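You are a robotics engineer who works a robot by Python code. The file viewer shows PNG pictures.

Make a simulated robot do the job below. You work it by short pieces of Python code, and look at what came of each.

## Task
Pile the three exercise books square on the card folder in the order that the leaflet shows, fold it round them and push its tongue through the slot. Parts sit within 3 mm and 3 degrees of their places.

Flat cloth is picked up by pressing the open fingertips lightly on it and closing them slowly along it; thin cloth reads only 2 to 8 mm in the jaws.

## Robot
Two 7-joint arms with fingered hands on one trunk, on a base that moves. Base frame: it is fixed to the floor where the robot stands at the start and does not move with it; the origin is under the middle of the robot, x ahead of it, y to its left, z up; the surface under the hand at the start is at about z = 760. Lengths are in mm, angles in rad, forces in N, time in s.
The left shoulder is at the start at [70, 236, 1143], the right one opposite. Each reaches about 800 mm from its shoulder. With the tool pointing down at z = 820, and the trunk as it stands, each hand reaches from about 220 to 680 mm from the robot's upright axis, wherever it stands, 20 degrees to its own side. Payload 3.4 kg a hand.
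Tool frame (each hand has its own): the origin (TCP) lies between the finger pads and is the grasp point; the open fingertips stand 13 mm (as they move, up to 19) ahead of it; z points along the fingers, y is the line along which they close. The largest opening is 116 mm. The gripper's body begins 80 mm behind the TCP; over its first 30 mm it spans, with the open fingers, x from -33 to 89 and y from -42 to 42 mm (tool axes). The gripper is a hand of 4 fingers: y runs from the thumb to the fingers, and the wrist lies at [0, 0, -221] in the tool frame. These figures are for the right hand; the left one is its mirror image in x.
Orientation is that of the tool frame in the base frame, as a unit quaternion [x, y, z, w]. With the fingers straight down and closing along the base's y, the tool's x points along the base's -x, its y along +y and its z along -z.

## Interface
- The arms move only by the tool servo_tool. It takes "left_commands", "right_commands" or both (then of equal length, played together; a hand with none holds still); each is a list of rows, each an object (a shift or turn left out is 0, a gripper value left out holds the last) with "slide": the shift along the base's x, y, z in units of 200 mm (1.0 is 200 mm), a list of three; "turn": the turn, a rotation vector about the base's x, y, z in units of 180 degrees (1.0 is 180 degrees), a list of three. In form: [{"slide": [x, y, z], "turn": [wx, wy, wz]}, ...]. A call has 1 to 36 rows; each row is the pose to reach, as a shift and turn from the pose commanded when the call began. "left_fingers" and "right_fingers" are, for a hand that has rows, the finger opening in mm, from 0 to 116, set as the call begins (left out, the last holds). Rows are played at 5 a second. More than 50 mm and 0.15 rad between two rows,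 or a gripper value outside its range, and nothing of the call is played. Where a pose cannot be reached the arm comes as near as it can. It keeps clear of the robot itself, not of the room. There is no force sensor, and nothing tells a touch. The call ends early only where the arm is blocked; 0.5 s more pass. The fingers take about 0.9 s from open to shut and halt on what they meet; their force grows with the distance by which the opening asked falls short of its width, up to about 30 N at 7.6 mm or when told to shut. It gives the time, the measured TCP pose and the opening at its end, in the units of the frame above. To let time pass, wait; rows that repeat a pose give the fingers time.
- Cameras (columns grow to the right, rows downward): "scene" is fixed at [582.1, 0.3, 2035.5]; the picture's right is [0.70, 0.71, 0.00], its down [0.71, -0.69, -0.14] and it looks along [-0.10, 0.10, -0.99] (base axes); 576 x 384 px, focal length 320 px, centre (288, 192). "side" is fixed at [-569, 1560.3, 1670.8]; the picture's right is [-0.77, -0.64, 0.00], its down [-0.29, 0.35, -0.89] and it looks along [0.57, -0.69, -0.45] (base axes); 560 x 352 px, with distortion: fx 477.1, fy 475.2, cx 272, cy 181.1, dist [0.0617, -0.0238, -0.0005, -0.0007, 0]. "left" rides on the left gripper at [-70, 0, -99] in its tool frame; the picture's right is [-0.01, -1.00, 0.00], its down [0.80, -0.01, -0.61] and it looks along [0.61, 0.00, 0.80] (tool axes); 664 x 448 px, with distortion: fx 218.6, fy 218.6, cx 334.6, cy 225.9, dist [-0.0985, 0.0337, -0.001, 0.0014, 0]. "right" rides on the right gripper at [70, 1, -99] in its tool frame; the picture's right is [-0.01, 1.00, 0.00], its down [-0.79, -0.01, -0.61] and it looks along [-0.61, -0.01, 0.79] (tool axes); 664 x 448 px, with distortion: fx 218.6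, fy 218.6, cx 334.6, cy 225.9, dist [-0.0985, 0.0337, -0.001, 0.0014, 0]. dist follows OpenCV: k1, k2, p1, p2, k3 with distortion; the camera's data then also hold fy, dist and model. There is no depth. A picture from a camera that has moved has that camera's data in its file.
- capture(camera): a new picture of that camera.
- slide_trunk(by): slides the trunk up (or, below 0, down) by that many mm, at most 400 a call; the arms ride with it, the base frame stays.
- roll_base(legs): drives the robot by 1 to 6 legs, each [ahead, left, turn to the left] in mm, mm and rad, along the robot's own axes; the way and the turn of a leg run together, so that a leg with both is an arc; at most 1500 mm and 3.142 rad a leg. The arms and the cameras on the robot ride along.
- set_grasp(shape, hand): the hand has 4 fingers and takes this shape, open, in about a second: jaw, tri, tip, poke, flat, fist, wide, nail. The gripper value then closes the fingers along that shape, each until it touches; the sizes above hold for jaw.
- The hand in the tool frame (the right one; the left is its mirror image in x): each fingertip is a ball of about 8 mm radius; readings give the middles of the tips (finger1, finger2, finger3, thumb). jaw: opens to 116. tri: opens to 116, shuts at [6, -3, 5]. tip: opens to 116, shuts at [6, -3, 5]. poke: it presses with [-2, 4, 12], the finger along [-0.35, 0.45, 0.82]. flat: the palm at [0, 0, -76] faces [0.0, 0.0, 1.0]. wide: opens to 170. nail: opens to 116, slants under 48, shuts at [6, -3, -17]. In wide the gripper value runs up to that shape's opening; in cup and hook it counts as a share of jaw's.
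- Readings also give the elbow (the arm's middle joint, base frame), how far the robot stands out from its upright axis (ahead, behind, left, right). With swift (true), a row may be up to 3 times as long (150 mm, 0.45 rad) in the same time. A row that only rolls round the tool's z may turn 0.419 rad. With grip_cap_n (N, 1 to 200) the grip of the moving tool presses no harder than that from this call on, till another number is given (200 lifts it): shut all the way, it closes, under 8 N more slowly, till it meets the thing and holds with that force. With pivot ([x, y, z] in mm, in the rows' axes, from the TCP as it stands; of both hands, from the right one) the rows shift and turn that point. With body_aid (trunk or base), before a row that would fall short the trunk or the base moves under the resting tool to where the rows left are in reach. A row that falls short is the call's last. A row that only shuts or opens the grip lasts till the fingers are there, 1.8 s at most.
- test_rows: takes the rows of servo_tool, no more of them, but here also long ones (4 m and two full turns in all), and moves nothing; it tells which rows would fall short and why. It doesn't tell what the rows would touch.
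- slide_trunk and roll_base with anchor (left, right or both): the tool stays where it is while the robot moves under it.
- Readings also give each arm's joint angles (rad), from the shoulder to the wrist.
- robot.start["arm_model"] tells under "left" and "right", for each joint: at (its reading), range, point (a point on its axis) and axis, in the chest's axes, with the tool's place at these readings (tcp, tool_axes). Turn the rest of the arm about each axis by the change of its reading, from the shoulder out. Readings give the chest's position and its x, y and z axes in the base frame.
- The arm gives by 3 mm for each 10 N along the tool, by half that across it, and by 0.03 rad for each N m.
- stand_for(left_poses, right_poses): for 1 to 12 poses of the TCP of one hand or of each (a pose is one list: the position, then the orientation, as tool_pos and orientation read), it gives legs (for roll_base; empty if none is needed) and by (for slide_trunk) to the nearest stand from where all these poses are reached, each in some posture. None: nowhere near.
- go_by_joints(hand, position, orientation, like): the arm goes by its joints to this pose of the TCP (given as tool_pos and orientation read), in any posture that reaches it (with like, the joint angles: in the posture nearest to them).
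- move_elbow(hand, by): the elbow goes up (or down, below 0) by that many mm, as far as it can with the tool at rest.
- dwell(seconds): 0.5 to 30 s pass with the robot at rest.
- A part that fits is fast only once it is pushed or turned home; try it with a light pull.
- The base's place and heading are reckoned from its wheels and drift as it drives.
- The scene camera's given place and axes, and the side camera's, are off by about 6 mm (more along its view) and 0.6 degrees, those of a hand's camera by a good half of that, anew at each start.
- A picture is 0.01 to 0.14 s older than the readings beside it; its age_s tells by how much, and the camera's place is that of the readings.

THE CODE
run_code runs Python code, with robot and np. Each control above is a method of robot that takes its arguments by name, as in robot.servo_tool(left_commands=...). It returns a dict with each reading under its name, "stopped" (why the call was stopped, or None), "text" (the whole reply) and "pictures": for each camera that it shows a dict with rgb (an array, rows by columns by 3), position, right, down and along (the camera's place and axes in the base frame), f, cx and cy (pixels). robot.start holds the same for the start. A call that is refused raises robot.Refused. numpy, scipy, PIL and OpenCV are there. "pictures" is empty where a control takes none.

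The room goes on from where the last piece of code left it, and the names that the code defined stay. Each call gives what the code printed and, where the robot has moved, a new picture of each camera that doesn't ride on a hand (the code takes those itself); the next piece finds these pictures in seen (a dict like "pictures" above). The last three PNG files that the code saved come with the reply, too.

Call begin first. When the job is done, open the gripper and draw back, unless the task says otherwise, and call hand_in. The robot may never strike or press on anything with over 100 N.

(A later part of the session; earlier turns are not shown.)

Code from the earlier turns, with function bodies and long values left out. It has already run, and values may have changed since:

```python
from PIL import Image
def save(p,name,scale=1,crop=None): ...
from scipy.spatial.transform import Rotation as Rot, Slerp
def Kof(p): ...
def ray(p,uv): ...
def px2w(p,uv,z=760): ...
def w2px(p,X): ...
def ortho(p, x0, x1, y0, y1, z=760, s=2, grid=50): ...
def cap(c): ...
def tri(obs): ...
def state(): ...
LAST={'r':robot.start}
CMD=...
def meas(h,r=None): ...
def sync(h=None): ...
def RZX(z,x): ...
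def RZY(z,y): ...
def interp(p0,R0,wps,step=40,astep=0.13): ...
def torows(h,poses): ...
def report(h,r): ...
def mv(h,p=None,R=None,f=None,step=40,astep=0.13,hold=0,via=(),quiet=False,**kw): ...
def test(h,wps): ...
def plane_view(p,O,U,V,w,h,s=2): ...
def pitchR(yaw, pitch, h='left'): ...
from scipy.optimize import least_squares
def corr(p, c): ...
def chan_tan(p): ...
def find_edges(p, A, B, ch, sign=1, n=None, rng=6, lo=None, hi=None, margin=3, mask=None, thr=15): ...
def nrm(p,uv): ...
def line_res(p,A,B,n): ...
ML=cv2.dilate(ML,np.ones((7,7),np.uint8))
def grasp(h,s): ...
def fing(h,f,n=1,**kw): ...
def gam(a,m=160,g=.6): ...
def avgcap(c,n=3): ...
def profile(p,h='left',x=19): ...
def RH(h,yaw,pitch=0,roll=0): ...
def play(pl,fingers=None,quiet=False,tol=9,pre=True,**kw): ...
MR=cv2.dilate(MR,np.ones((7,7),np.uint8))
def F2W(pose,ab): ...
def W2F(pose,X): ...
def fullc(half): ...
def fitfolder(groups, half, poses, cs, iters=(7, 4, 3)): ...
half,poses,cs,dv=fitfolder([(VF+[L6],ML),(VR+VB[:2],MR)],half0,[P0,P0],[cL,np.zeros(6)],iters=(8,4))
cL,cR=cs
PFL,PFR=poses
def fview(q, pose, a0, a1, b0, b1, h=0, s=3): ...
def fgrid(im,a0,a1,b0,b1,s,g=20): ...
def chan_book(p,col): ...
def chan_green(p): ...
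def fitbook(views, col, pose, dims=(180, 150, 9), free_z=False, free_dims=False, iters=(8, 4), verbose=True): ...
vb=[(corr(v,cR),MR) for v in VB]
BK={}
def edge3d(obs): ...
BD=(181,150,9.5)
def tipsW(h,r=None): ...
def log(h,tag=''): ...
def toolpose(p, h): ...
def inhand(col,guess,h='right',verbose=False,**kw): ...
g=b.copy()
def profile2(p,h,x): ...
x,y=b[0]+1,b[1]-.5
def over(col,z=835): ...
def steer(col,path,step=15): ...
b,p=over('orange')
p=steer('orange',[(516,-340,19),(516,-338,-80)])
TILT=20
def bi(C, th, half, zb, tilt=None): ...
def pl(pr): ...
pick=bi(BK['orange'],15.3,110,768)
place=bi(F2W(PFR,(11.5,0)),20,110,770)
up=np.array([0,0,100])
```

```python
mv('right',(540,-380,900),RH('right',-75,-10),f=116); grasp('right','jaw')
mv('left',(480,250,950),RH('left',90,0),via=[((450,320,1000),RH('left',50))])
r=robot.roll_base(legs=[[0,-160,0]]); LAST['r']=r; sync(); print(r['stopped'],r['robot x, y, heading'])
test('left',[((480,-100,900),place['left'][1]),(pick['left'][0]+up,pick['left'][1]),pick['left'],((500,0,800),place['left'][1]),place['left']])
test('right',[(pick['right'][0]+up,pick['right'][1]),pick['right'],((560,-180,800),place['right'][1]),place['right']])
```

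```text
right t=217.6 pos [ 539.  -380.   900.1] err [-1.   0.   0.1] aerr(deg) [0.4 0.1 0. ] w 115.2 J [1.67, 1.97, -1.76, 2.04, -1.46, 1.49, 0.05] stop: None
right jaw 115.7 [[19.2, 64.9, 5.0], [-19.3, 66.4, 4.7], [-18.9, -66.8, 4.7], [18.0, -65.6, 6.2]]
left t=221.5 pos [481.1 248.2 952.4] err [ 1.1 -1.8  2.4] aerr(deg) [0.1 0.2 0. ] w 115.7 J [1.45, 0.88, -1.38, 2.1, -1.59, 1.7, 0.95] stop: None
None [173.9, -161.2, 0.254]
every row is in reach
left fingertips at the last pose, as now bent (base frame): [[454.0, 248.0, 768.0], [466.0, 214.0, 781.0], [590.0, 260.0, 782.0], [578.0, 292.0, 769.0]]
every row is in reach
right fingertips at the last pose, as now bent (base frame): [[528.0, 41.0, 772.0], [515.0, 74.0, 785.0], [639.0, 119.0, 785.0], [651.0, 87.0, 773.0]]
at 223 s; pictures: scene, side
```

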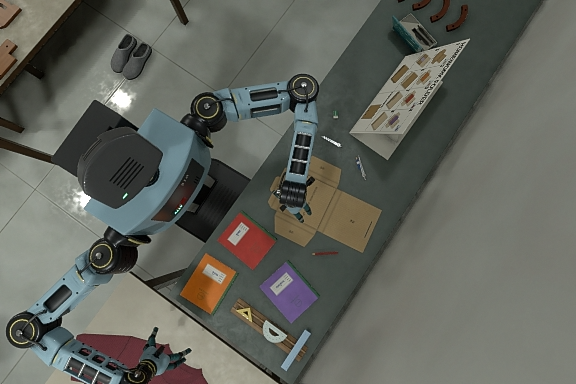

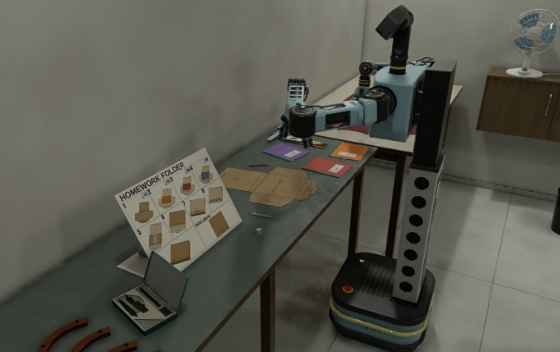

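```python
FCN=fullc(half)
def fitF(views,pose,edges=None,free_z=True,iters=(10,5,3),verbose=True):
    pose=np.array(pose,float); N=len(FCN); edges=range(N) if edges is None else edges
    for rng in iters:
        P=F2W(pose,FCN); obs=[]
        for q,M in views:
            ch=chan_tan(q)
            for i in edges:
                e=find_edges(q,P[i],P[(i+1)%N],ch,1,rng=rng,mask=M,lo=(-12,15),hi=(22,90))
                if len(e): obs.append((q,i,nrm(q,e)))
        z0=pose[2]
        def res(x):
            P=F2W(x*[1,1,1,.001],FCN)
            return np.concatenate([line_res(q,P[i],P[(i+1)%N],n) for q,i,n in obs]+[[(x[2]-z0)*(.05 if free_z else 100)]])
        so=least_squares(res,pose/[1,1,1,.001],loss='soft_l1',f_scale=.5); pose=so.x*[1,1,1,.001]
    if verbose: print('folder',pose[:3],'%.2f deg'%np.degrees(pose[3]),'n',len(so.fun),'res %.2f'%np.median(abs(so.fun)))
    return pose
def ccap(h): return corr(cap(h),cL if h=='left' else cR)
mv('left',(530,220,900),RH('left',110,0),hold=1)
pL=ccap('left'); PFL=fitF([(pL,ML)],PFL)
def bmv(tg,f=None,step=30,astep=.1,hold=0,quiet=False,**kw):
    n=max(len(interp(*CMD[h],[tg[h]],step,astep)) for h in tg); pl_={}
    for h in tg:
        p0,R0=CMD[h]; p,R=tg[h]; p=np.array(p,float); R=R if R is not None else R0; rv=(R*R0.inv()).as_rotvec()
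        pl_[h]=[(p0+(p-p0)*i/n,Rot.from_rotvec(rv*i/n)*R0) for i in range(1,n+1)]; pl_[h]+=[pl_[h][-1]]*hold
    return play(pl_,{h:f for h in tg} if not isinstance(f,dict) else f,quiet,**kw)
bmv(bi(BK['orange'],15.3,115,850),f=70,hold=2)
pL=ccap('left'); pR=ccap('right')
bl=fitbook([(pL,None)],'orange',BK['orange'],BD,iters=(14,8,4),free_z=True); br=fitbook([(pR,None)],'orange',BK['orange'],BD,iters=(14,8,4),free_z=True)
save(pL,'a.png',1.5); save(pR,'b.png',1.5)
```

```text
left t=224.9 pos [529.9 222.5 899.1] err [-0.1  2.5 -0.9] aerr(deg) [-0.1 -0.1  0. ] w 115.7 J [1.33, 1.15, -1.4, 1.95, -1.68, 1.56, 0.88] stop: None
folder [543.3 160.1 760.3] 19.88 deg n 161 res 0.10
left t=228.9 pos [ 490.9 -241.8  860.7] err [ 1.   3.2 -0.5] aerr(deg) [ 0.3  0.  -0.4] w 69.4 J [1.18, 0.03, -1.57, 1.84, -2.04, 1.32, 1.81] stop: None
right t=228.9 pos [ 541.8 -433.2  863.5] err [-0.2  2.5  2.3] aerr(deg) [-0.  -0.1 -0.1] w 69.2 J [1.72, 1.96, -2.0, 2.24, -1.46, 1.29, 0.23] stop: None
orange [ 515.1 -338.6  763.7] -74.72 deg [181.  150.    9.5] n [(0, 30), (1, 23), (2, 27), (3, 23)] res 0.20
orange [ 515.8 -340.6  767.6] -74.76 deg [181.  150.    9.5] n [(0, 30), (1, 23), (2, 30), (3, 23)] res 0.12
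at 229 s; pictures: scene, side, a.png, b.png
```

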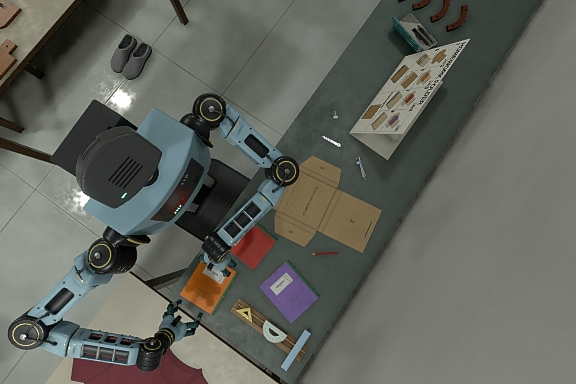

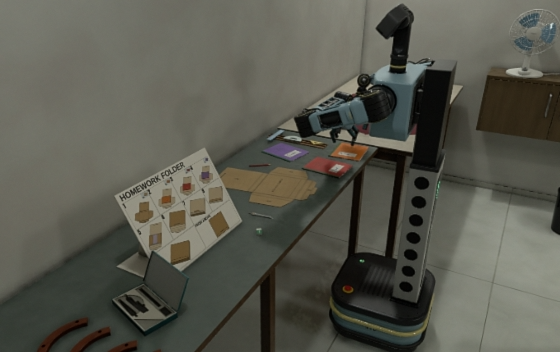

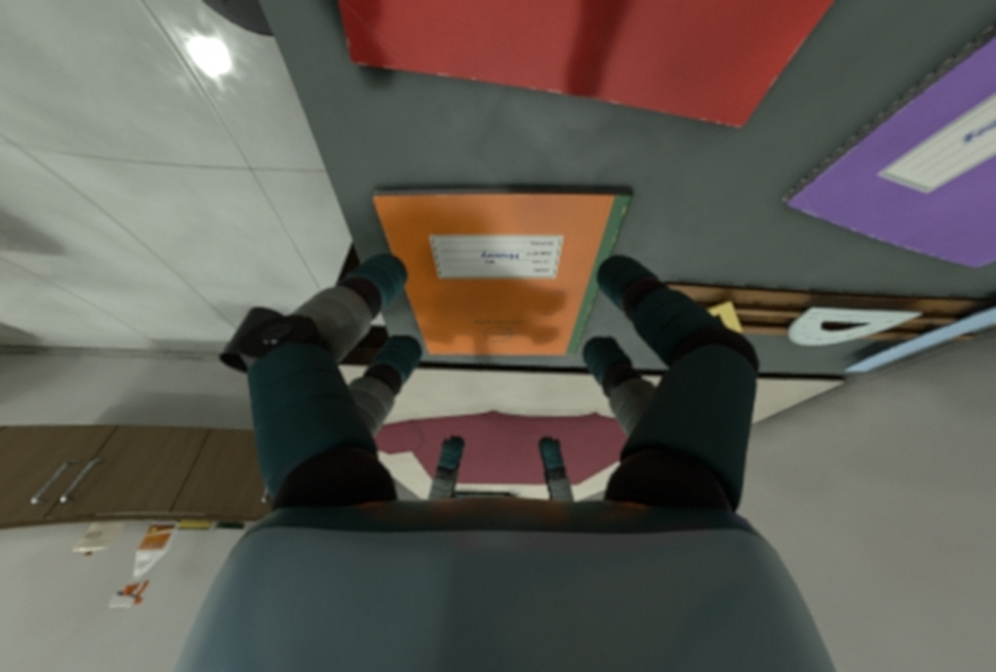

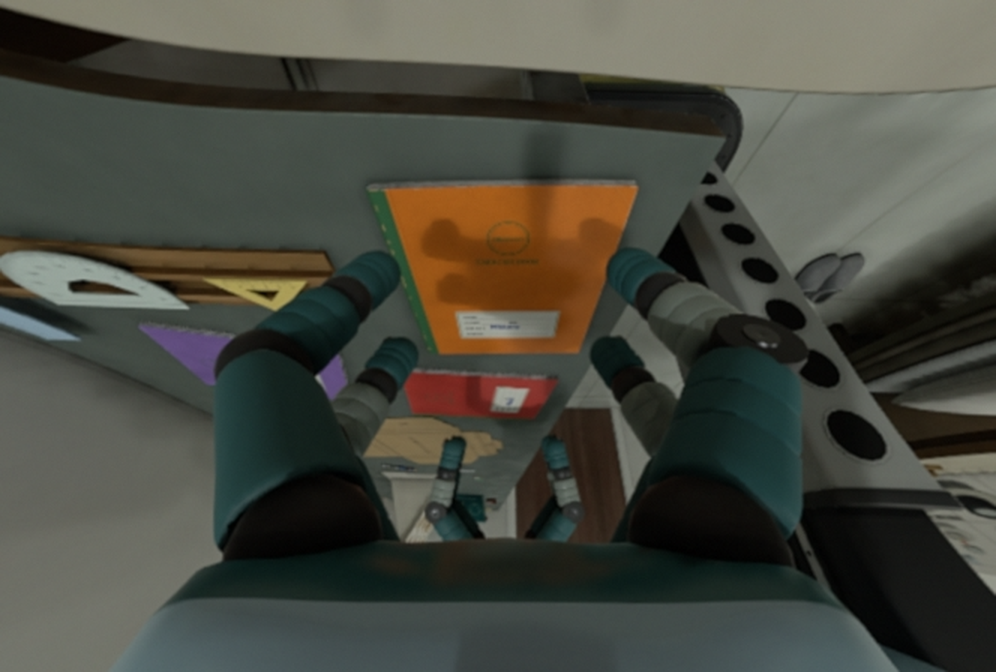

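```python
C=np.array([515.5,-339.6]); th=15.27
def blog(C,th):
    r=LAST['r']; ps=[C[0],C[1],0,np.radians(th)]
    for h,sg in(('left',1),('right',-1)):
        P,R=meas(h); T=W2F(ps,tipsW(h)); o=[i for i,t in enumerate(r[h+'_fingertips']) if t[0]*sg<0]
        e=W2F([0,0,0,np.radians(th)],P-CMD[h][0])
        print('   ',h,'err(a,b,z)',e,'outer tips',T[o[0]],T[o[1]],'x',[r[h+'_fingertips'][i][0] for i in o])
bmv(bi(C,th,106,785),quiet=True,step=20)
for z in (772,769,767,765):
    bmv(bi(C,th,106,z),quiet=True,step=8,hold=1); print(z); blog(C,th)
save(ccap('left'),'a.png',1.5); save(ccap('right'),'b.png',1.5)
```

```text
772
    left err(a,b,z) [ 0.7  0.4 -1.7] outer tips [-41.8 106.5 770.7] [ 43.9 105.8 771. ] x [-18.7, -18.3]
    right err(a,b,z) [0.2 2.6 2.2] outer tips [ -42.9 -103.7  774.2] [  43.2 -102.7  774.8] x [19.3, 18.2]
769
    left err(a,b,z) [ 1.3  2.1 -0.5] outer tips [-41.3 108.1 768.9] [ 44.4 107.4 769.2] x [-18.7, -18.3]
    right err(a,b,z) [0.5 1.9 2.6] outer tips [ -42.7 -104.3  771.6] [  43.4 -103.4  772.1] x [19.3, 18.2]
767
    left err(a,b,z) [1.3 1.9 1.3] outer tips [-41.2 107.9 768.7] [ 44.5 107.3 769. ] x [-18.7, -18.3]
    right err(a,b,z) [-0.1  0.9  1.6] outer tips [ -43.3 -105.3  768.7] [  42.8 -104.5  769.1] x [19.3, 18.2]
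765
    left err(a,b,z) [0.7 1.9 3.1] outer tips [-41.9 108.3 768.5] [ 43.8 107.3 768.8] x [-19.1, -18.3]
    right err(a,b,z) [-0.   1.2  3.3] outer tips [ -43.2 -105.   768.5] [  42.9 -104.2  768.8] x [19.3, 18.2]
at 234 s; pictures: scene, side, a.png, b.png
```

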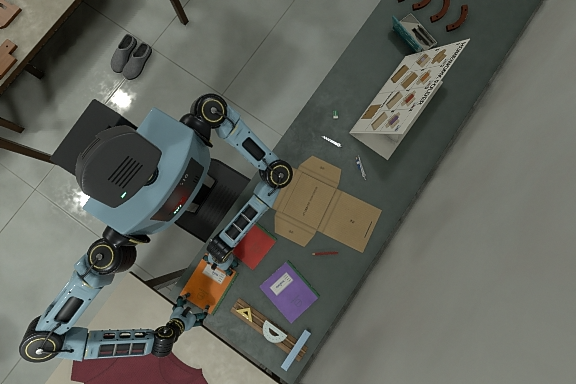

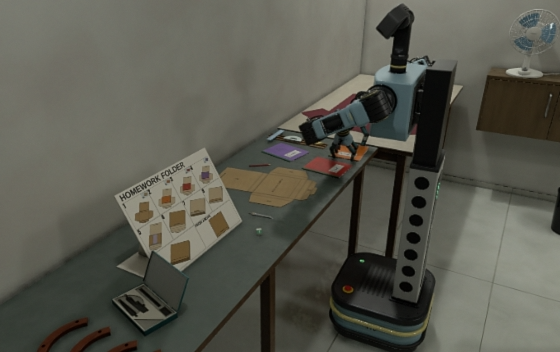

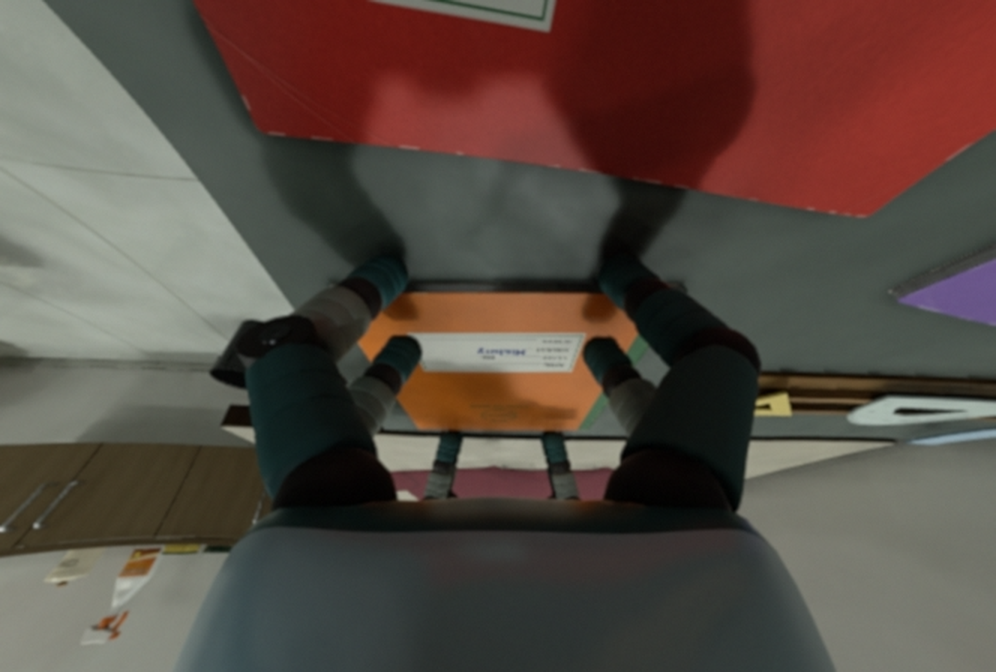

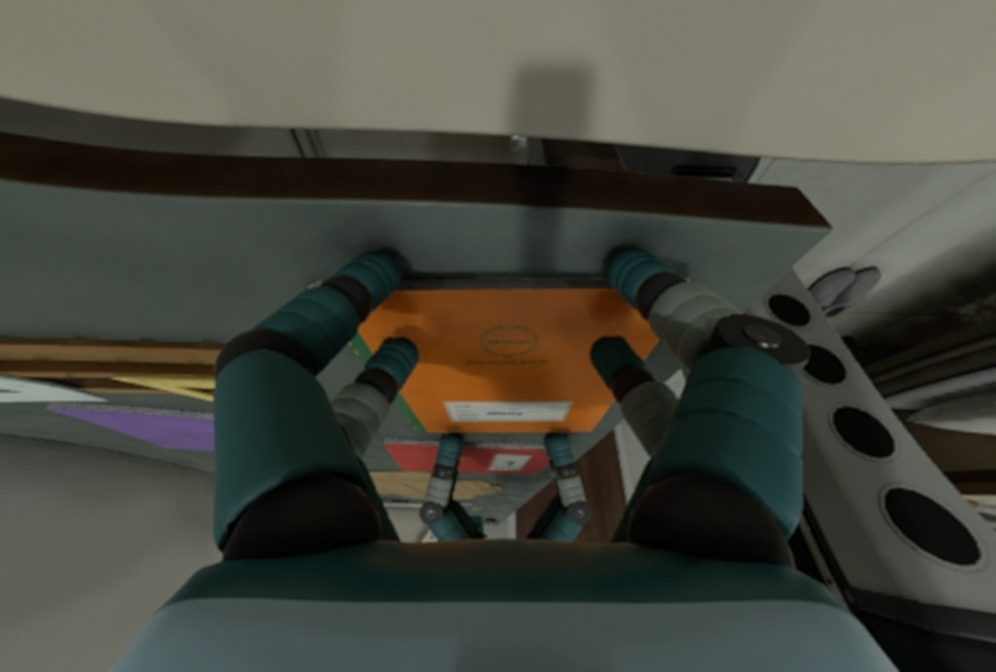

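```python
Cc=C-1.2*np.array([-np.sin(np.radians(th)),np.cos(np.radians(th))])
for hf in (100,97,94.5):
    bmv(bi(Cc,th,hf,767),quiet=True,step=3,hold=1); print(hf); blog(C,th)
bmv(bi(Cc,th,94.5,779),quiet=True,step=4,hold=1); blog(C,th)
pL=ccap('left'); pR=ccap('right')
save(pL,'a.png',1.5); save(pR,'b.png',1.5)
```

```text
100
    left err(a,b,z) [1.7 2.5 1.8] outer tips [-41.9 101.7 768.8] [ 44.2 101.5 769.3] x [-19.3, -19.0]
    right err(a,b,z) [-0.7  1.8  3.9] outer tips [-43.9 -99.6 771. ] [ 42.2 -98.9 771.4] x [19.3, 18.2]
97
    left err(a,b,z) [0.1 3.6 2.4] outer tips [-43.8 100.5 770. ] [ 43.8  99.9 770.1] x [-19.4, -19.6]
    right err(a,b,z) [-0.4  1.1  3.3] outer tips [-43.5 -97.6 770.5] [ 42.8 -96.9 771.6] x [19.3, 18.5]
94.5
    left err(a,b,z) [0.1 6.  2.1] outer tips [-43.7  99.8 768.6] [ 43.7 100.  769.7] x [-19.3, -19.6]
    right err(a,b,z) [-0.6 -1.3  3.4] outer tips [-43.7 -97.5 770.5] [ 42.3 -96.9 771.4] x [19.3, 18.6]
    left err(a,b,z) [ 1.3  6.1 -3.7] outer tips [-41.6 100.  775.9] [ 44.4  98.8 776.2] x [-19.2, -18.2]
    right err(a,b,z) [-1.1 -3.5  2.8] outer tips [-44.2 -99.6 781.9] [ 43.1 -98.9 783.7] x [19.3, 18.1]
at 238 s; pictures: scene, side, a.png, b.png
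```

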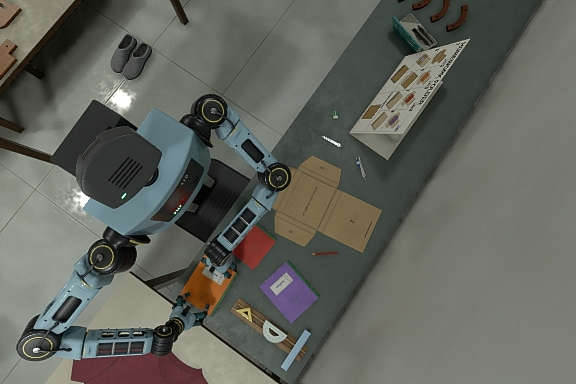

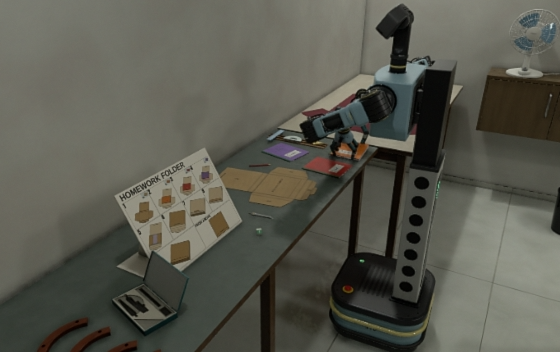

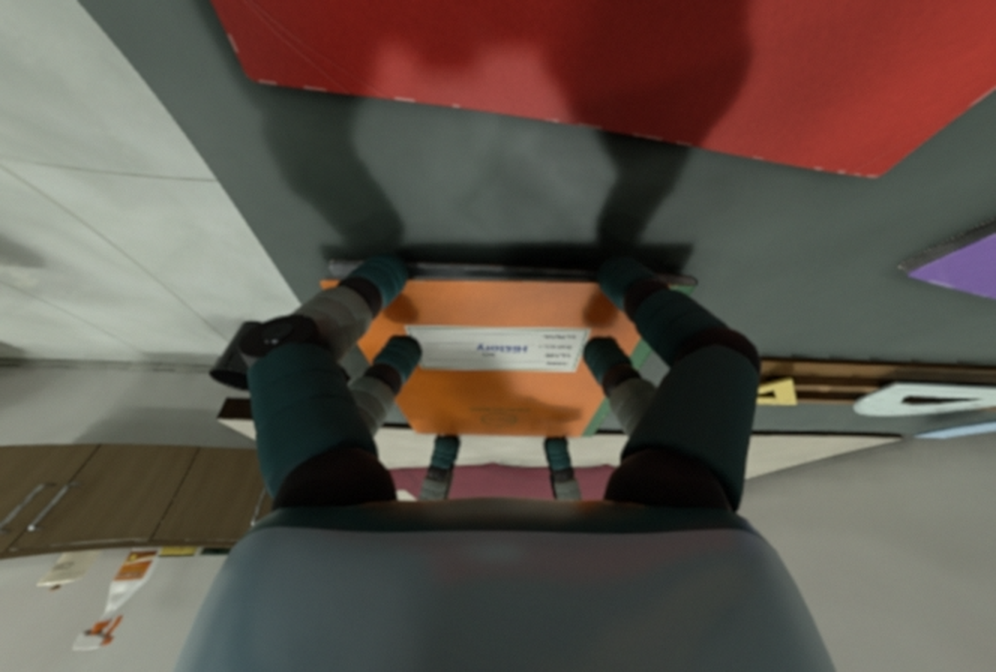

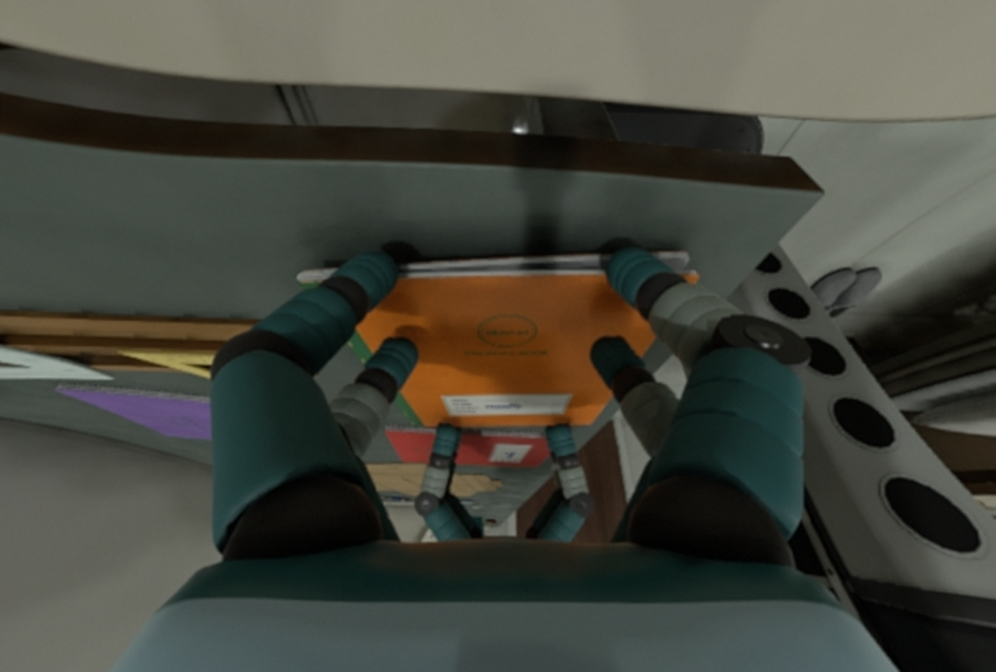

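```python
pL=avgcap('left'); pR=avgcap('right')
a=gam(pL['rgb'],140)[150:220,200:480]; bb=gam(pR['rgb'],160)[145:215,190:470]
Image.fromarray(np.vstack([a,bb])).resize((280*5,140*5),Image.BICUBIC).save('a.png')
```

```text
at 238 s; pictures: a.png
```

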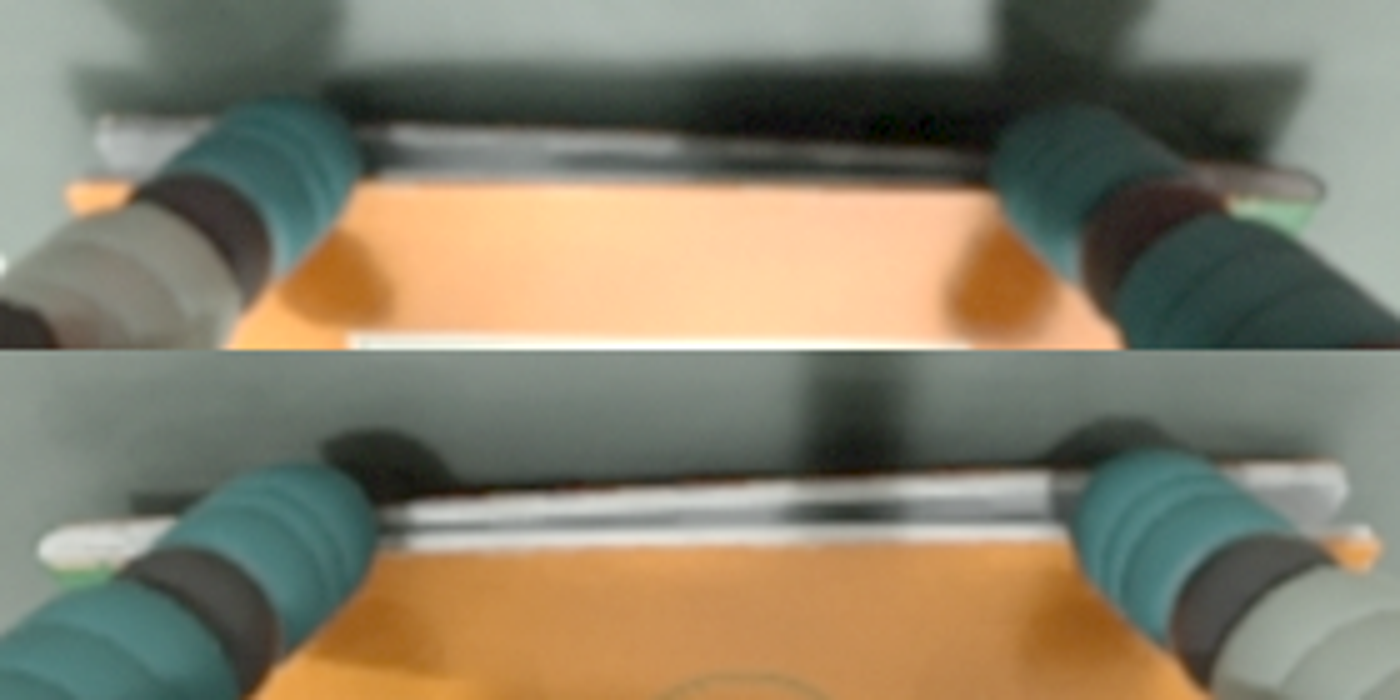

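```python
bmv(bi(Cc,th,94.5,799),quiet=True,step=5,hold=1); blog(C,th)
pL=avgcap('left'); pR=avgcap('right')
a=gam(pL['rgb'],140)[100:250,170:510]; bb=gam(pR['rgb'],160)[100:250,160:500]
Image.fromarray(np.vstack([a,bb])).resize((340*4,300*4),Image.BICUBIC).save('a.png')
```

```text
left err(a,b,z) [ 1.1  5.9 -1.6] outer tips [-41.6 100.1 798. ] [ 43.3  98.8 798.1] x [-19.2, -18.7]
    right err(a,b,z) [-0.  -2.9  3.8] outer tips [-42.5 -99.2 803.9] [ 42.9 -99.4 804.7] x [19.1, 19.0]
at 239 s; pictures: scene, side, a.png
```

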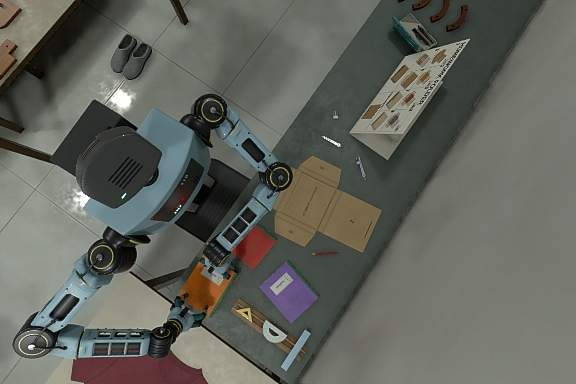

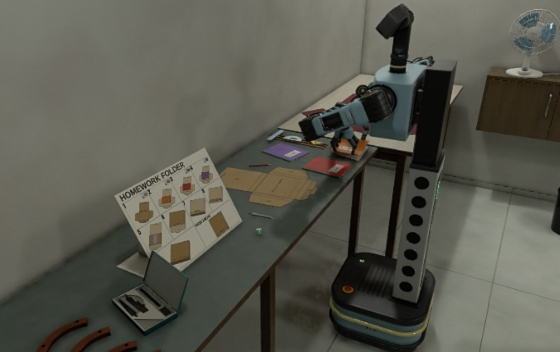

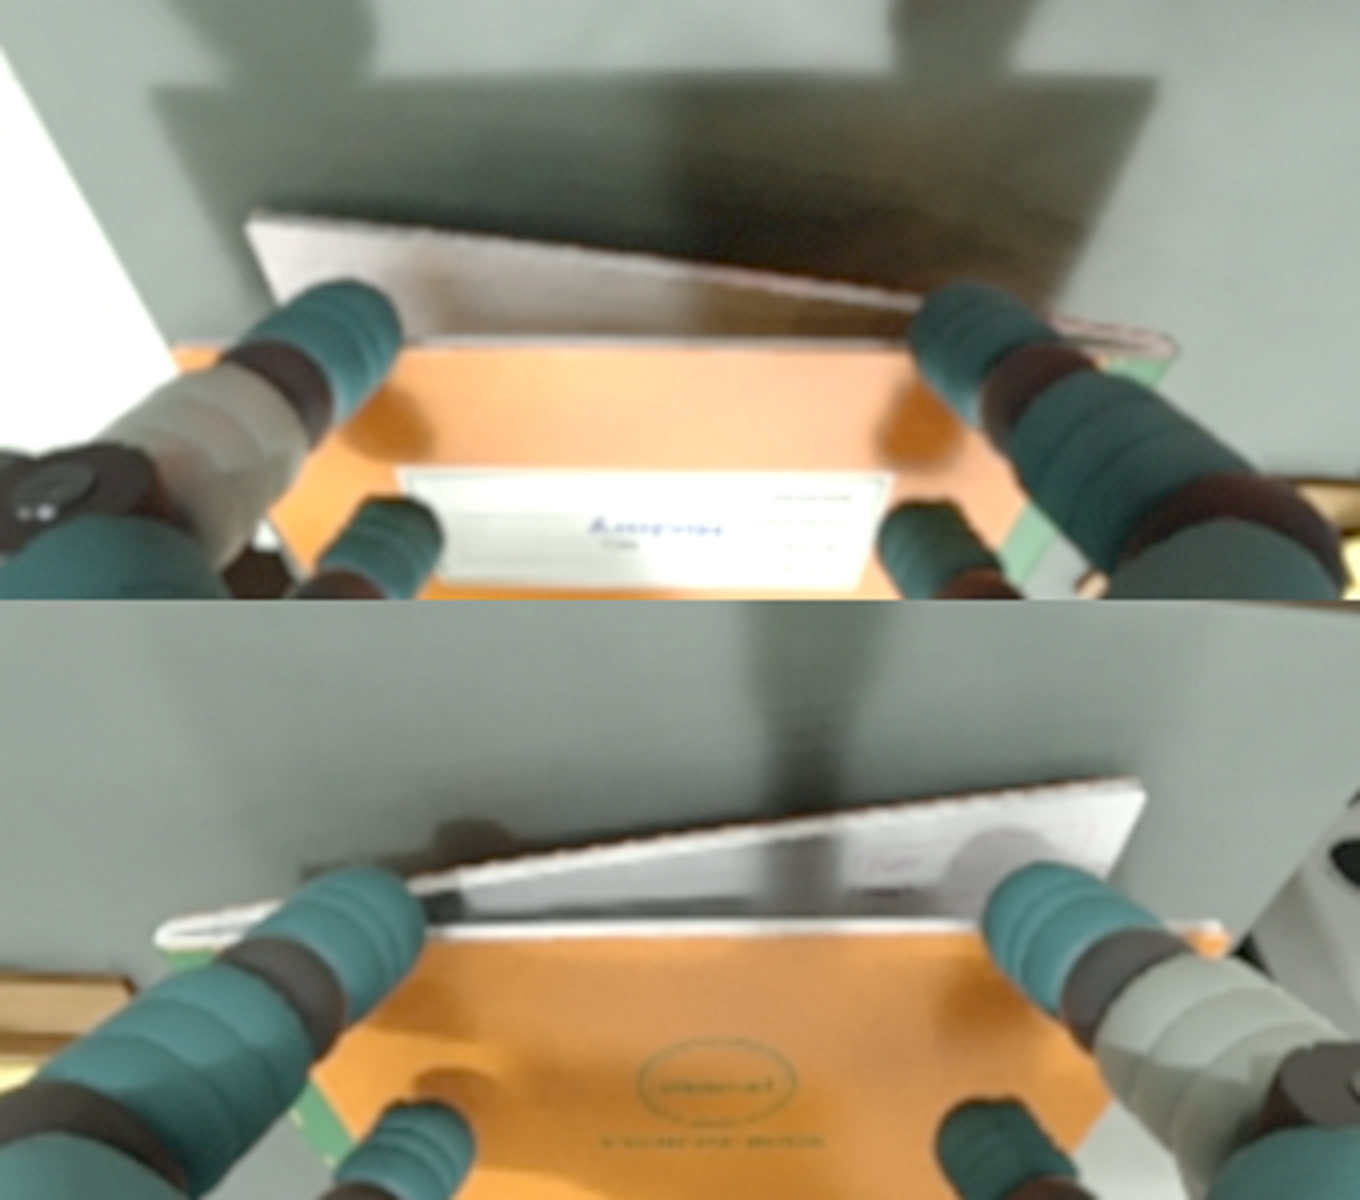

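```python
bmv(bi(Cc,th,94.5,773),quiet=True,step=6,hold=1); blog(C,th)
def chan_lum(p): return np.asarray(p['rgb']).astype(float).mean(2)
def tabedge(q,M,y0,y1,z,A=None):
    f=lambda y: 404-(y+287)*0.187
    e=find_edges(q,(f(y0),y0,z),(f(y1),y1,z),chan_lum(q),1,rng=8,mask=M,thr=15,lo=(50,110))
    X=px2w(q,e,z); k=np.polyfit(X[:,1],X[:,0],1); r=X[:,0]-np.polyval(k,X[:,1]); ok=abs(r)<2*np.std(r)+.1; k=np.polyfit(X[ok,1],X[ok,0],1)
    print(len(X),'x(y=-340)=%.1f x(-120)=%.1f ang %.2f sd %.2f'%(np.polyval(k,-340),np.polyval(k,-120),-np.degrees(np.arctan(k[0])),np.std(r[ok]))); return k
for i in (3,4,6): 
    try: tabedge(vb[i][0],MR,-470,-100,762)
    except Exception as e: print(e)
```

```text
left err(a,b,z) [-0.   6.  -2.6] outer tips [-42.7 100.4 771. ] [ 42.2  99.5 771.4] x [-19.2, -19.3]
    right err(a,b,z) [-0.1 -0.6  3.1] outer tips [-42.7 -96.8 777.3] [ 43.5 -95.7 776.2] x [19.1, 18.2]
35 x(y=-340)=408.2 x(-120)=363.3 ang 11.52 sd 0.64
15 x(y=-340)=407.3 x(-120)=364.0 ang 11.14 sd 0.07
34 x(y=-340)=410.0 x(-120)=365.8 ang 11.36 sd 0.54
at 241 s; pictures: scene, side
```

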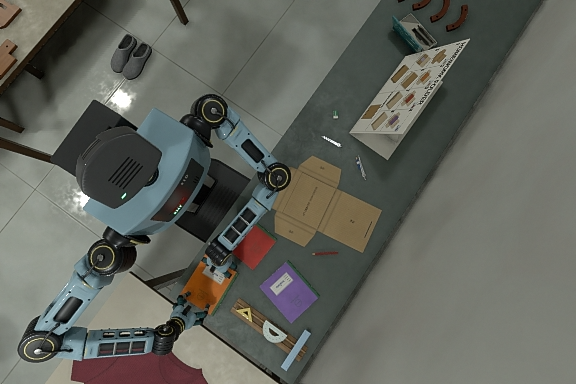

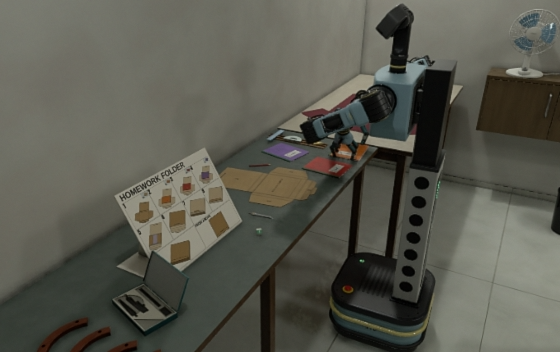

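```python
def bi2(C,th,half,zb,dz=(0,0),**kw):
    o=bi(C,th,half,zb,**kw)
    return {'left':(o['left'][0]+[0,0,dz[0]],o['left'][1]),'right':(o['right'][0]+[0,0,dz[1]],o['right'][1])}
th=11.3
bmv(bi2(Cc,th,94.5,775,(2,-2)),quiet=True,step=6,astep=.03,hold=1); blog(C,th)
def roll(legs,**kw):
    x0=np.array(LAST['r']['robot x, y, heading'],float)
    r=robot.roll_base(legs=legs,**kw); LAST['r']=r; x1=np.array(r['robot x, y, heading'],float)
    Rz=Rot.from_euler('z',x1[2]-x0[2])
    for h in CMD:
        p,R=CMD[h]; CMD[h]=(Rz.apply(p-[x0[0],x0[1],0])+[x1[0],x1[1],0],Rz*R)
    print('base',r['robot x, y, heading'],r['stopped']); return lambda p: (Rz.apply(np.r_[p[:2],0]-[x0[0],x0[1],0])+[x1[0],x1[1],0])[:2]
T=roll([[-86,5,0]]); C=T(C); Cc=T(Cc); print(C); blog(C,th)
pR=ccap('right'); save(pR,'a.png',1.5)
br=fitbook([(pR,None)],'orange',[C[0],C[1],774,np.radians(th-90)],BD,iters=(8,4),free_z=True)
```

```text
left err(a,b,z) [ 0.4  6.8 -3.5] outer tips [-41.1 100.1 774.1] [ 43.5  98.7 774.4] x [-18.5, -17.6]
    right err(a,b,z) [ 0.7 -1.5  2.3] outer tips [-42.6 -97.4 775.2] [ 44.  -96.6 775. ] x [19.1, 18.6]
base [91.8, -174.9, 0.259] None
[ 434.3 -351.6]
    left err(a,b,z) [-1.3  1.2 -3.1] outer tips [-45.7  95.7 774.8] [ 40.4  95.5 775.1] x [-19.5, -19.8]
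    right err(a,b,z) [-2.2 -5.5  3. ] outer tips [ -45.  -101.3  775.7] [  41.  -100.   777.2] x [19.1, 17.5]
orange [ 433.9 -356.4  774.3] -78.28 deg [181.  150.    9.5] n [(0, 19), (1, 23), (2, 16), (3, 19)] res 0.24
at 244 s; pictures: scene, side, a.png
```

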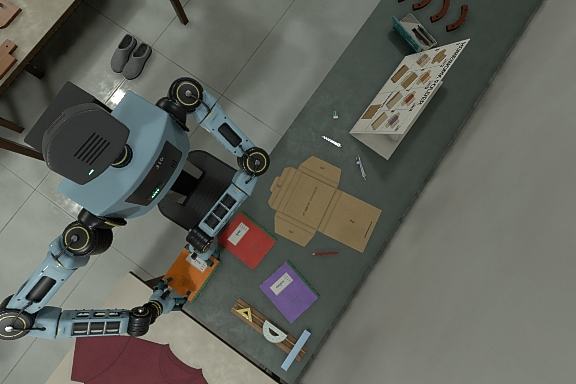

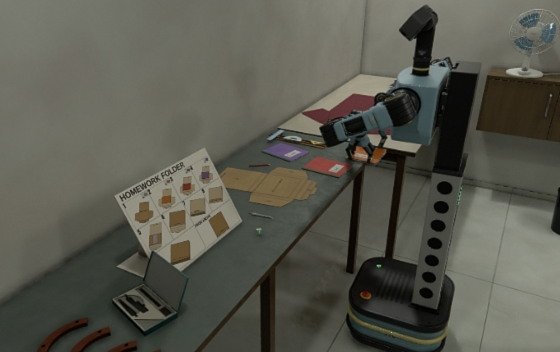

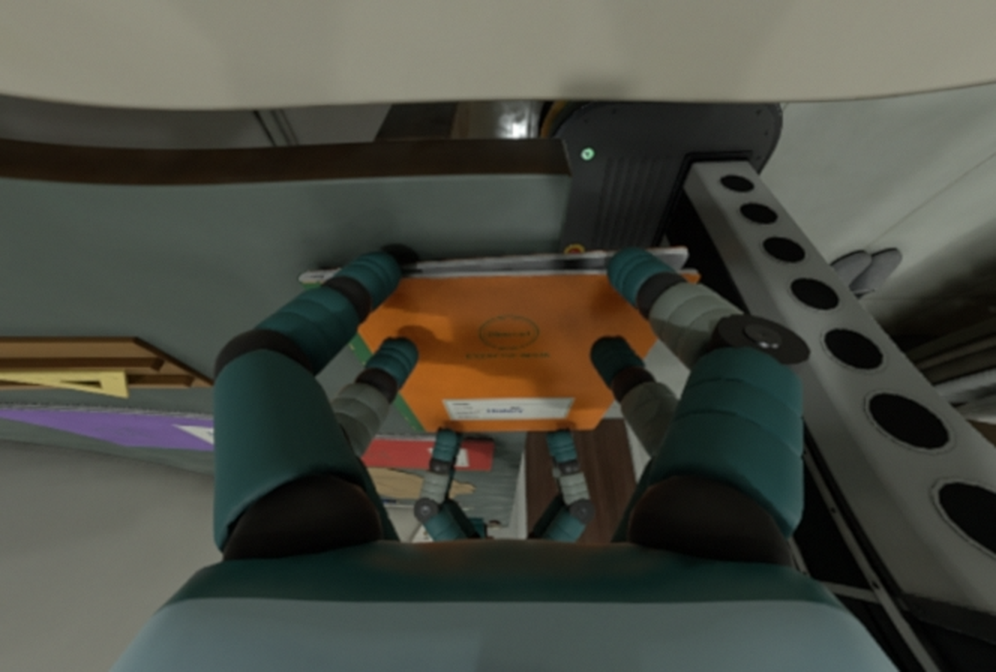

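```python
X=px2w(pR,[(570/1.5,180/1.5),(565/1.5,235/1.5),(527/1.5,440/1.5)],762); nE=np.array([.9806,.196]); print((X[:,:2]-[408.3,-340])@nE)
Cc=Cc-3.5*nE; C=C-3.5*nE
bmv(bi2(Cc,th,94.5,768,(1.5,-1.5)),quiet=True,step=4,hold=1); blog(C,th)
bmv(bi2(Cc,th,100,768,(0,-1)),quiet=True,step=3,hold=1)
bmv(bi2(Cc,th,112,770),quiet=True,step=6)
bmv(bi(Cc,th,115,830,tilt=25),step=25,hold=2); sync()
pL=ccap('left'); pR=ccap('right')
g=[C[0],C[1]-4,766,np.radians(th-90)]
bl=fitbook([(pL,None)],'orange',g,BD,iters=(14,8,4),free_z=True); br=fitbook([(pR,None)],'orange',g,BD,iters=(14,8,4),free_z=True)
save(pL,'a.png',1.5); save(pR,'b.png',1.5)
```

```text
[-1.1 -2.7 -3.4]
!! None time: 245.1
left_tool_pos: [414.2, -274.0, 779.6]
left_orientation: [0.759, -0.629, 0.129, 0.108]
left_gripper_width: 69.9
left_shape: jaw
left_fingertips: [[-19.2, 42.8, 4.2], [18.8, 42.9, 4.5], [19.4, -43.8, 5.6], [-19.2, -43.6, 4.9]]
left_joint angles: [1.058, -0.033, -1.693, 1.621, -2.114, 1.166
left t=245.1 pos [ 414.2 -274.   779.6] err [-1.6  2.6 -1.1] aerr(deg) [ 0.6  0.2 -0.6] w 69.9 J [1.06, -0.03, -1.69, 1.62, -2.11, 1.17, 1.64] stop: None
right t=245.1 pos [ 444.9 -438.1  782. ] err [-1.6 -7.8  4.3] aerr(deg) [-0.7 -0.4 -0.3] w 71.0 J [1.53, 1.83, -2.15, 2.19, -1.6, 0.93, 0.33] stop: None
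Traceback (most recent call last):
  File "code45", line 4, in <module>
    bmv(bi2(Cc,th,94.5,768,(1.5,-1.5)),quiet=True,step=4,hold=1); blog(C,th)
    ~~~^^^^^^^^^^^^^^^^^^^^^^^^^^^^^^^^^^^^^^^^^^^^^^^^^^^^^^^^^
  File "code38", line 27, in bmv
    return play(pl_,{h:f for h in tg} if not isinstance(f,dict) else f,quiet,**kw)
  File "code18", line 24, in play
    raise RuntimeError('stopped')
RuntimeError: stopped
at 245 s; pictures: scene, side
```

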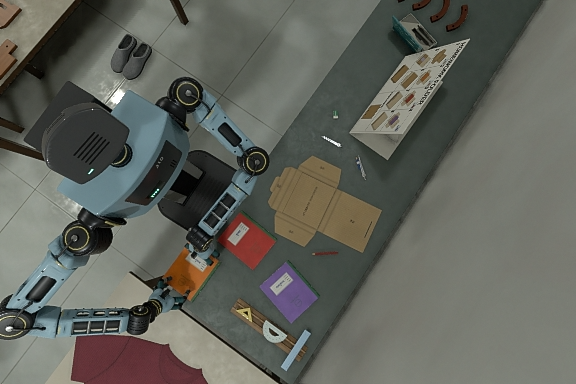

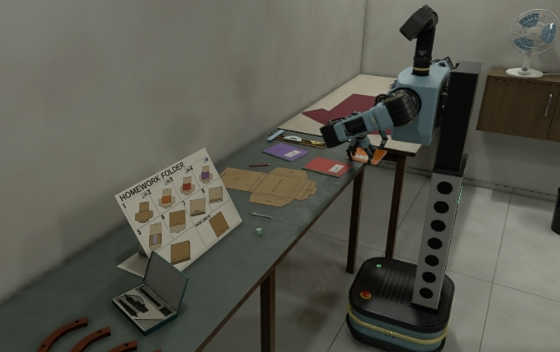

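```python
CMD.update(bi2(Cc,th,94.5,768,(1.5,-1.5)))
bmv(bi2(Cc,th,100,768,(0,-1)),quiet=True,step=3,hold=1,tol=14)
bmv(bi2(Cc,th,112,770),quiet=True,step=6,tol=14)
bmv(bi(Cc,th,115,830,tilt=25),step=25,hold=2,tol=14); sync()
pL=ccap('left'); pR=ccap('right')
g=[C[0],C[1]-4,766,np.radians(th-90)]
bl=fitbook([(pL,None)],'orange',g,BD,iters=(14,8,4),free_z=True); br=fitbook([(pR,None)],'orange',g,BD,iters=(14,8,4),free_z=True)
save(pL,'a.png',1.5); save(pR,'b.png',1.5)
```

```text
left t=248.7 pos [ 409.4 -258.9  841.6] err [-2.2 -3.4 -1. ] aerr(deg) [ 0.1  0.  -0.4] w 69.6 J [1.12, 0.1, -1.59, 1.86, -2.07, 1.2, 1.68] stop: None
right t=248.7 pos [ 445.8 -456.7  846.6] err [-5.  -5.3  4. ] aerr(deg) [-0.1 -0.2 -0.4] w 71.2 J [1.56, 2.01, -1.95, 2.22, -1.36, 1.16, 0.15] stop: None
orange [ 430.9 -357.3  765.4] -79.42 deg [181.  150.    9.5] n [(0, 30), (1, 23), (2, 24), (3, 23)] res 0.27
orange [ 430.3 -357.9  767.6] -79.37 deg [181.  150.    9.5] n [(0, 30), (1, 23), (2, 27), (3, 23)] res 0.12
at 249 s; pictures: scene, side, a.png, b.png
```

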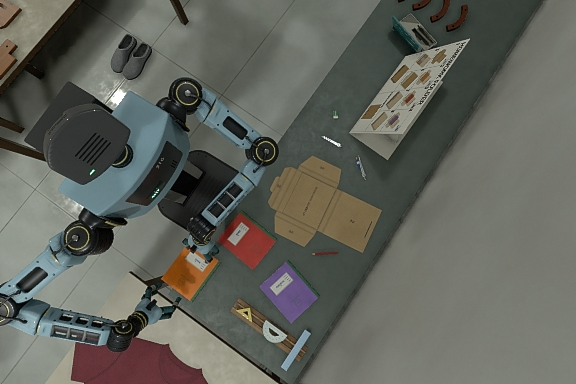

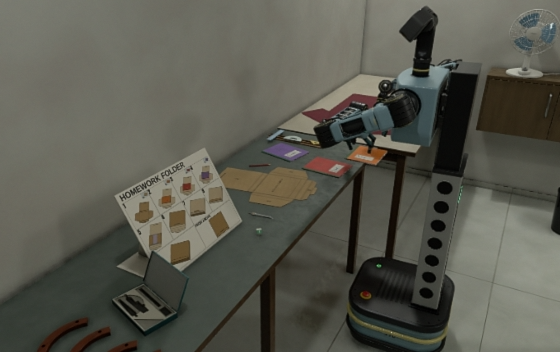

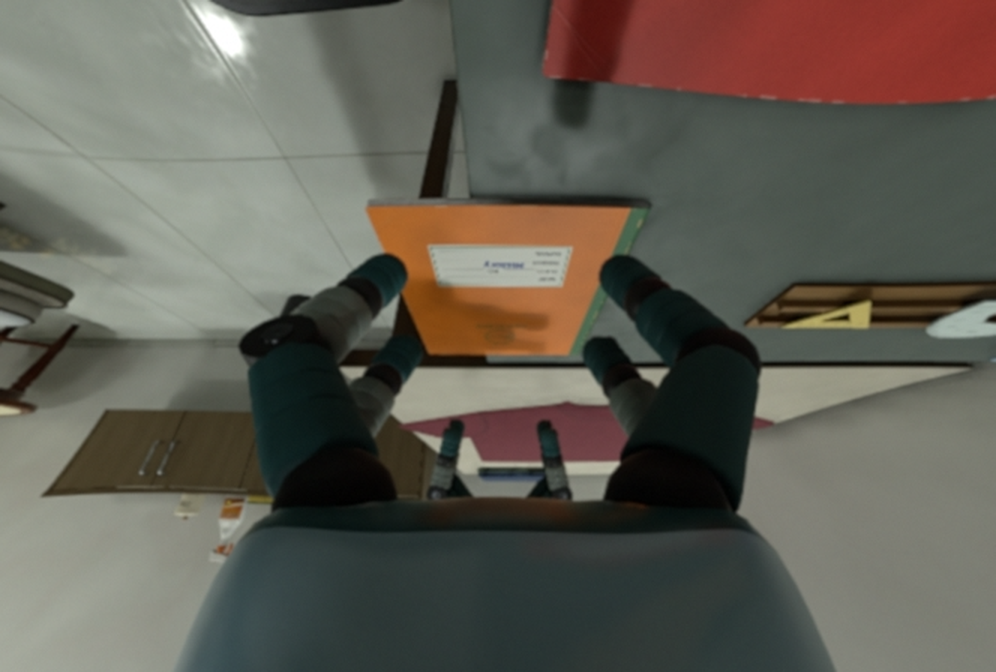

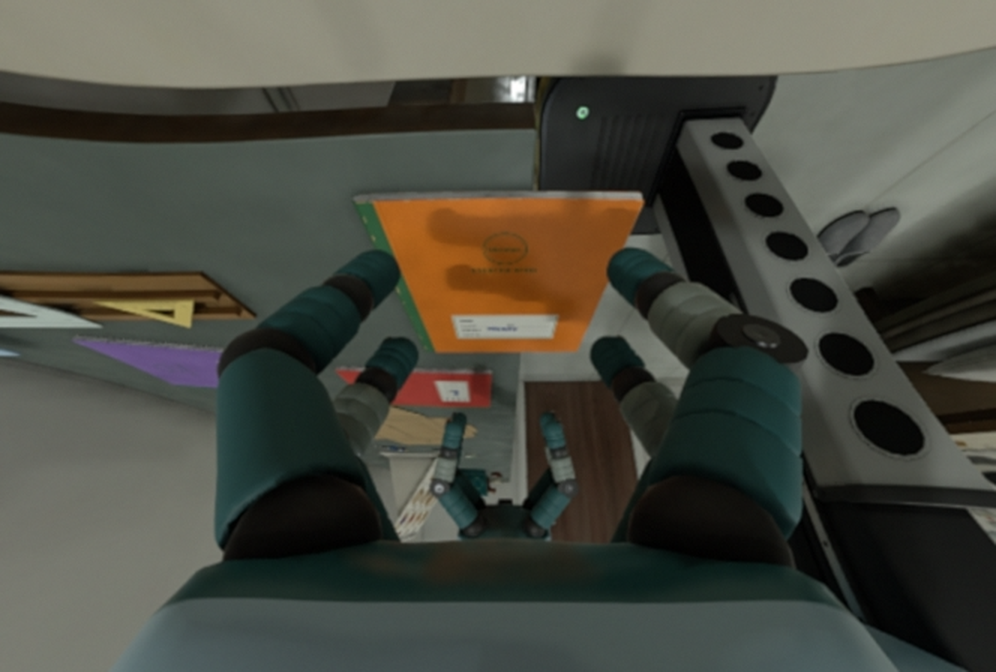

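```python
C=np.array([430.6,-357.6]); th=10.6; TILT=28; GA=-50.5
def adir(th): return np.array([np.cos(np.radians(th)),np.sin(np.radians(th))])
def bdir(th): return np.array([-np.sin(np.radians(th)),np.cos(np.radians(th))])
G=C+GA*adir(th); TG=F2W(PFL,(11.5+GA,0))[:2]
pk=bi(G,th,108,760); pc=bi(TG,19.9,108,771)
for h in('left','right'): test(h,[pk[h],(pk[h][0]+[0,0,40],pk[h][1]),((pk[h][0]+pc[h][0])/2+[0,0,40],pk[h][1]),pc[h]])
bmv(bi(G,th,108,800),f=20,hold=2,quiet=True); blog(C,th)
```

```text
every row is in reach
left fingertips at the last pose, as now bent (base frame): [[431.0, 235.0, 770.0], [442.0, 203.0, 788.0], [523.0, 233.0, 788.0], [511.0, 265.0, 771.0]]
every row is in reach
right fingertips at the last pose, as now bent (base frame): [[504.0, 33.0, 769.0], [493.0, 65.0, 787.0], [573.0, 94.0, 787.0], [585.0, 63.0, 769.0]]
    left err(a,b,z) [2.1 1.7 0.1] outer tips [-61.1 110.6 802.3] [-33.7 111.5 801.7] x [-18.9, -19.8]
    right err(a,b,z) [1.4 1.9 0.2] outer tips [ -66.1 -106.8  800.7] [ -32.  -106.5  800.8] x [19.4, 19.2]
at 250 s; pictures: scene, side
```

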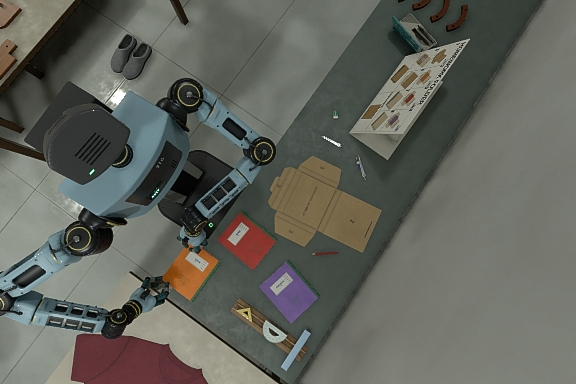

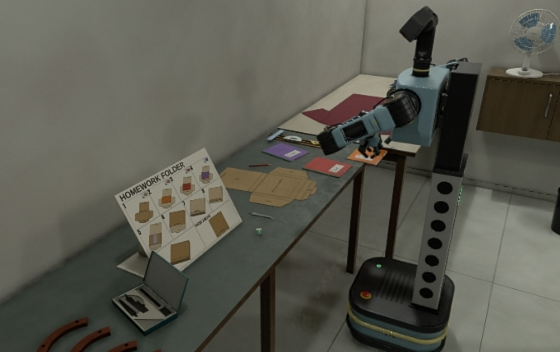

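```python
G=C+(GA-1)*adir(th)-1.5*bdir(th)
bmv(bi(G,th,108,778),f=21,hold=3,quiet=True,step=12); blog(C,th)
bmv(bi(G,th,108,767),hold=1,quiet=True,step=6); blog(C,th)
bmv(bi(G,th,108,760),hold=1,quiet=True,step=4); blog(C,th)
pL=avgcap('left'); pR=avgcap('right')
def zoom2(pL,pR,name='a.png',box=(100,300,170,510),s=4):
    a=gam(pL['rgb'],150)[box[0]:box[1],box[2]:box[3]]; bb=gam(pR['rgb'],160)[box[0]:box[1],box[2]:box[3]]
    im=np.vstack([a,bb]); Image.fromarray(im).resize((im.shape[1]*s,im.shape[0]*s),Image.BICUBIC).save(name)
zoom2(pL,pR)
```

```text
left err(a,b,z) [ 2.4 -0.1 -0.3] outer tips [-68.  105.8 777.6] [-32.2 106.7 778.3] x [-18.6, -18.9]
    right err(a,b,z) [ 1.8  2.1 -1.4] outer tips [ -68.4 -107.5  777.8] [ -31.4 -106.9  776.3] x [18.5, 18.8]
    left err(a,b,z) [ 1.2  0.2 -0.8] outer tips [-69.2 106.  766.1] [-33.4 107.  766.8] x [-18.6, -18.9]
    right err(a,b,z) [ 1.4  2.5 -2. ] outer tips [ -68.8 -107.1  766.2] [ -31.8 -106.6  764.7] x [18.5, 18.8]
    left err(a,b,z) [ 1.5  0.1 -1. ] outer tips [-68.9 106.  758.9] [-33.1 106.9 759.6] x [-18.6, -18.9]
    right err(a,b,z) [ 1.9  1.5 -1.9] outer tips [ -68.2 -108.1  759.2] [ -31.2 -107.6  757.8] x [18.5, 18.8]
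at 253 s; pictures: scene, side, a.png
```

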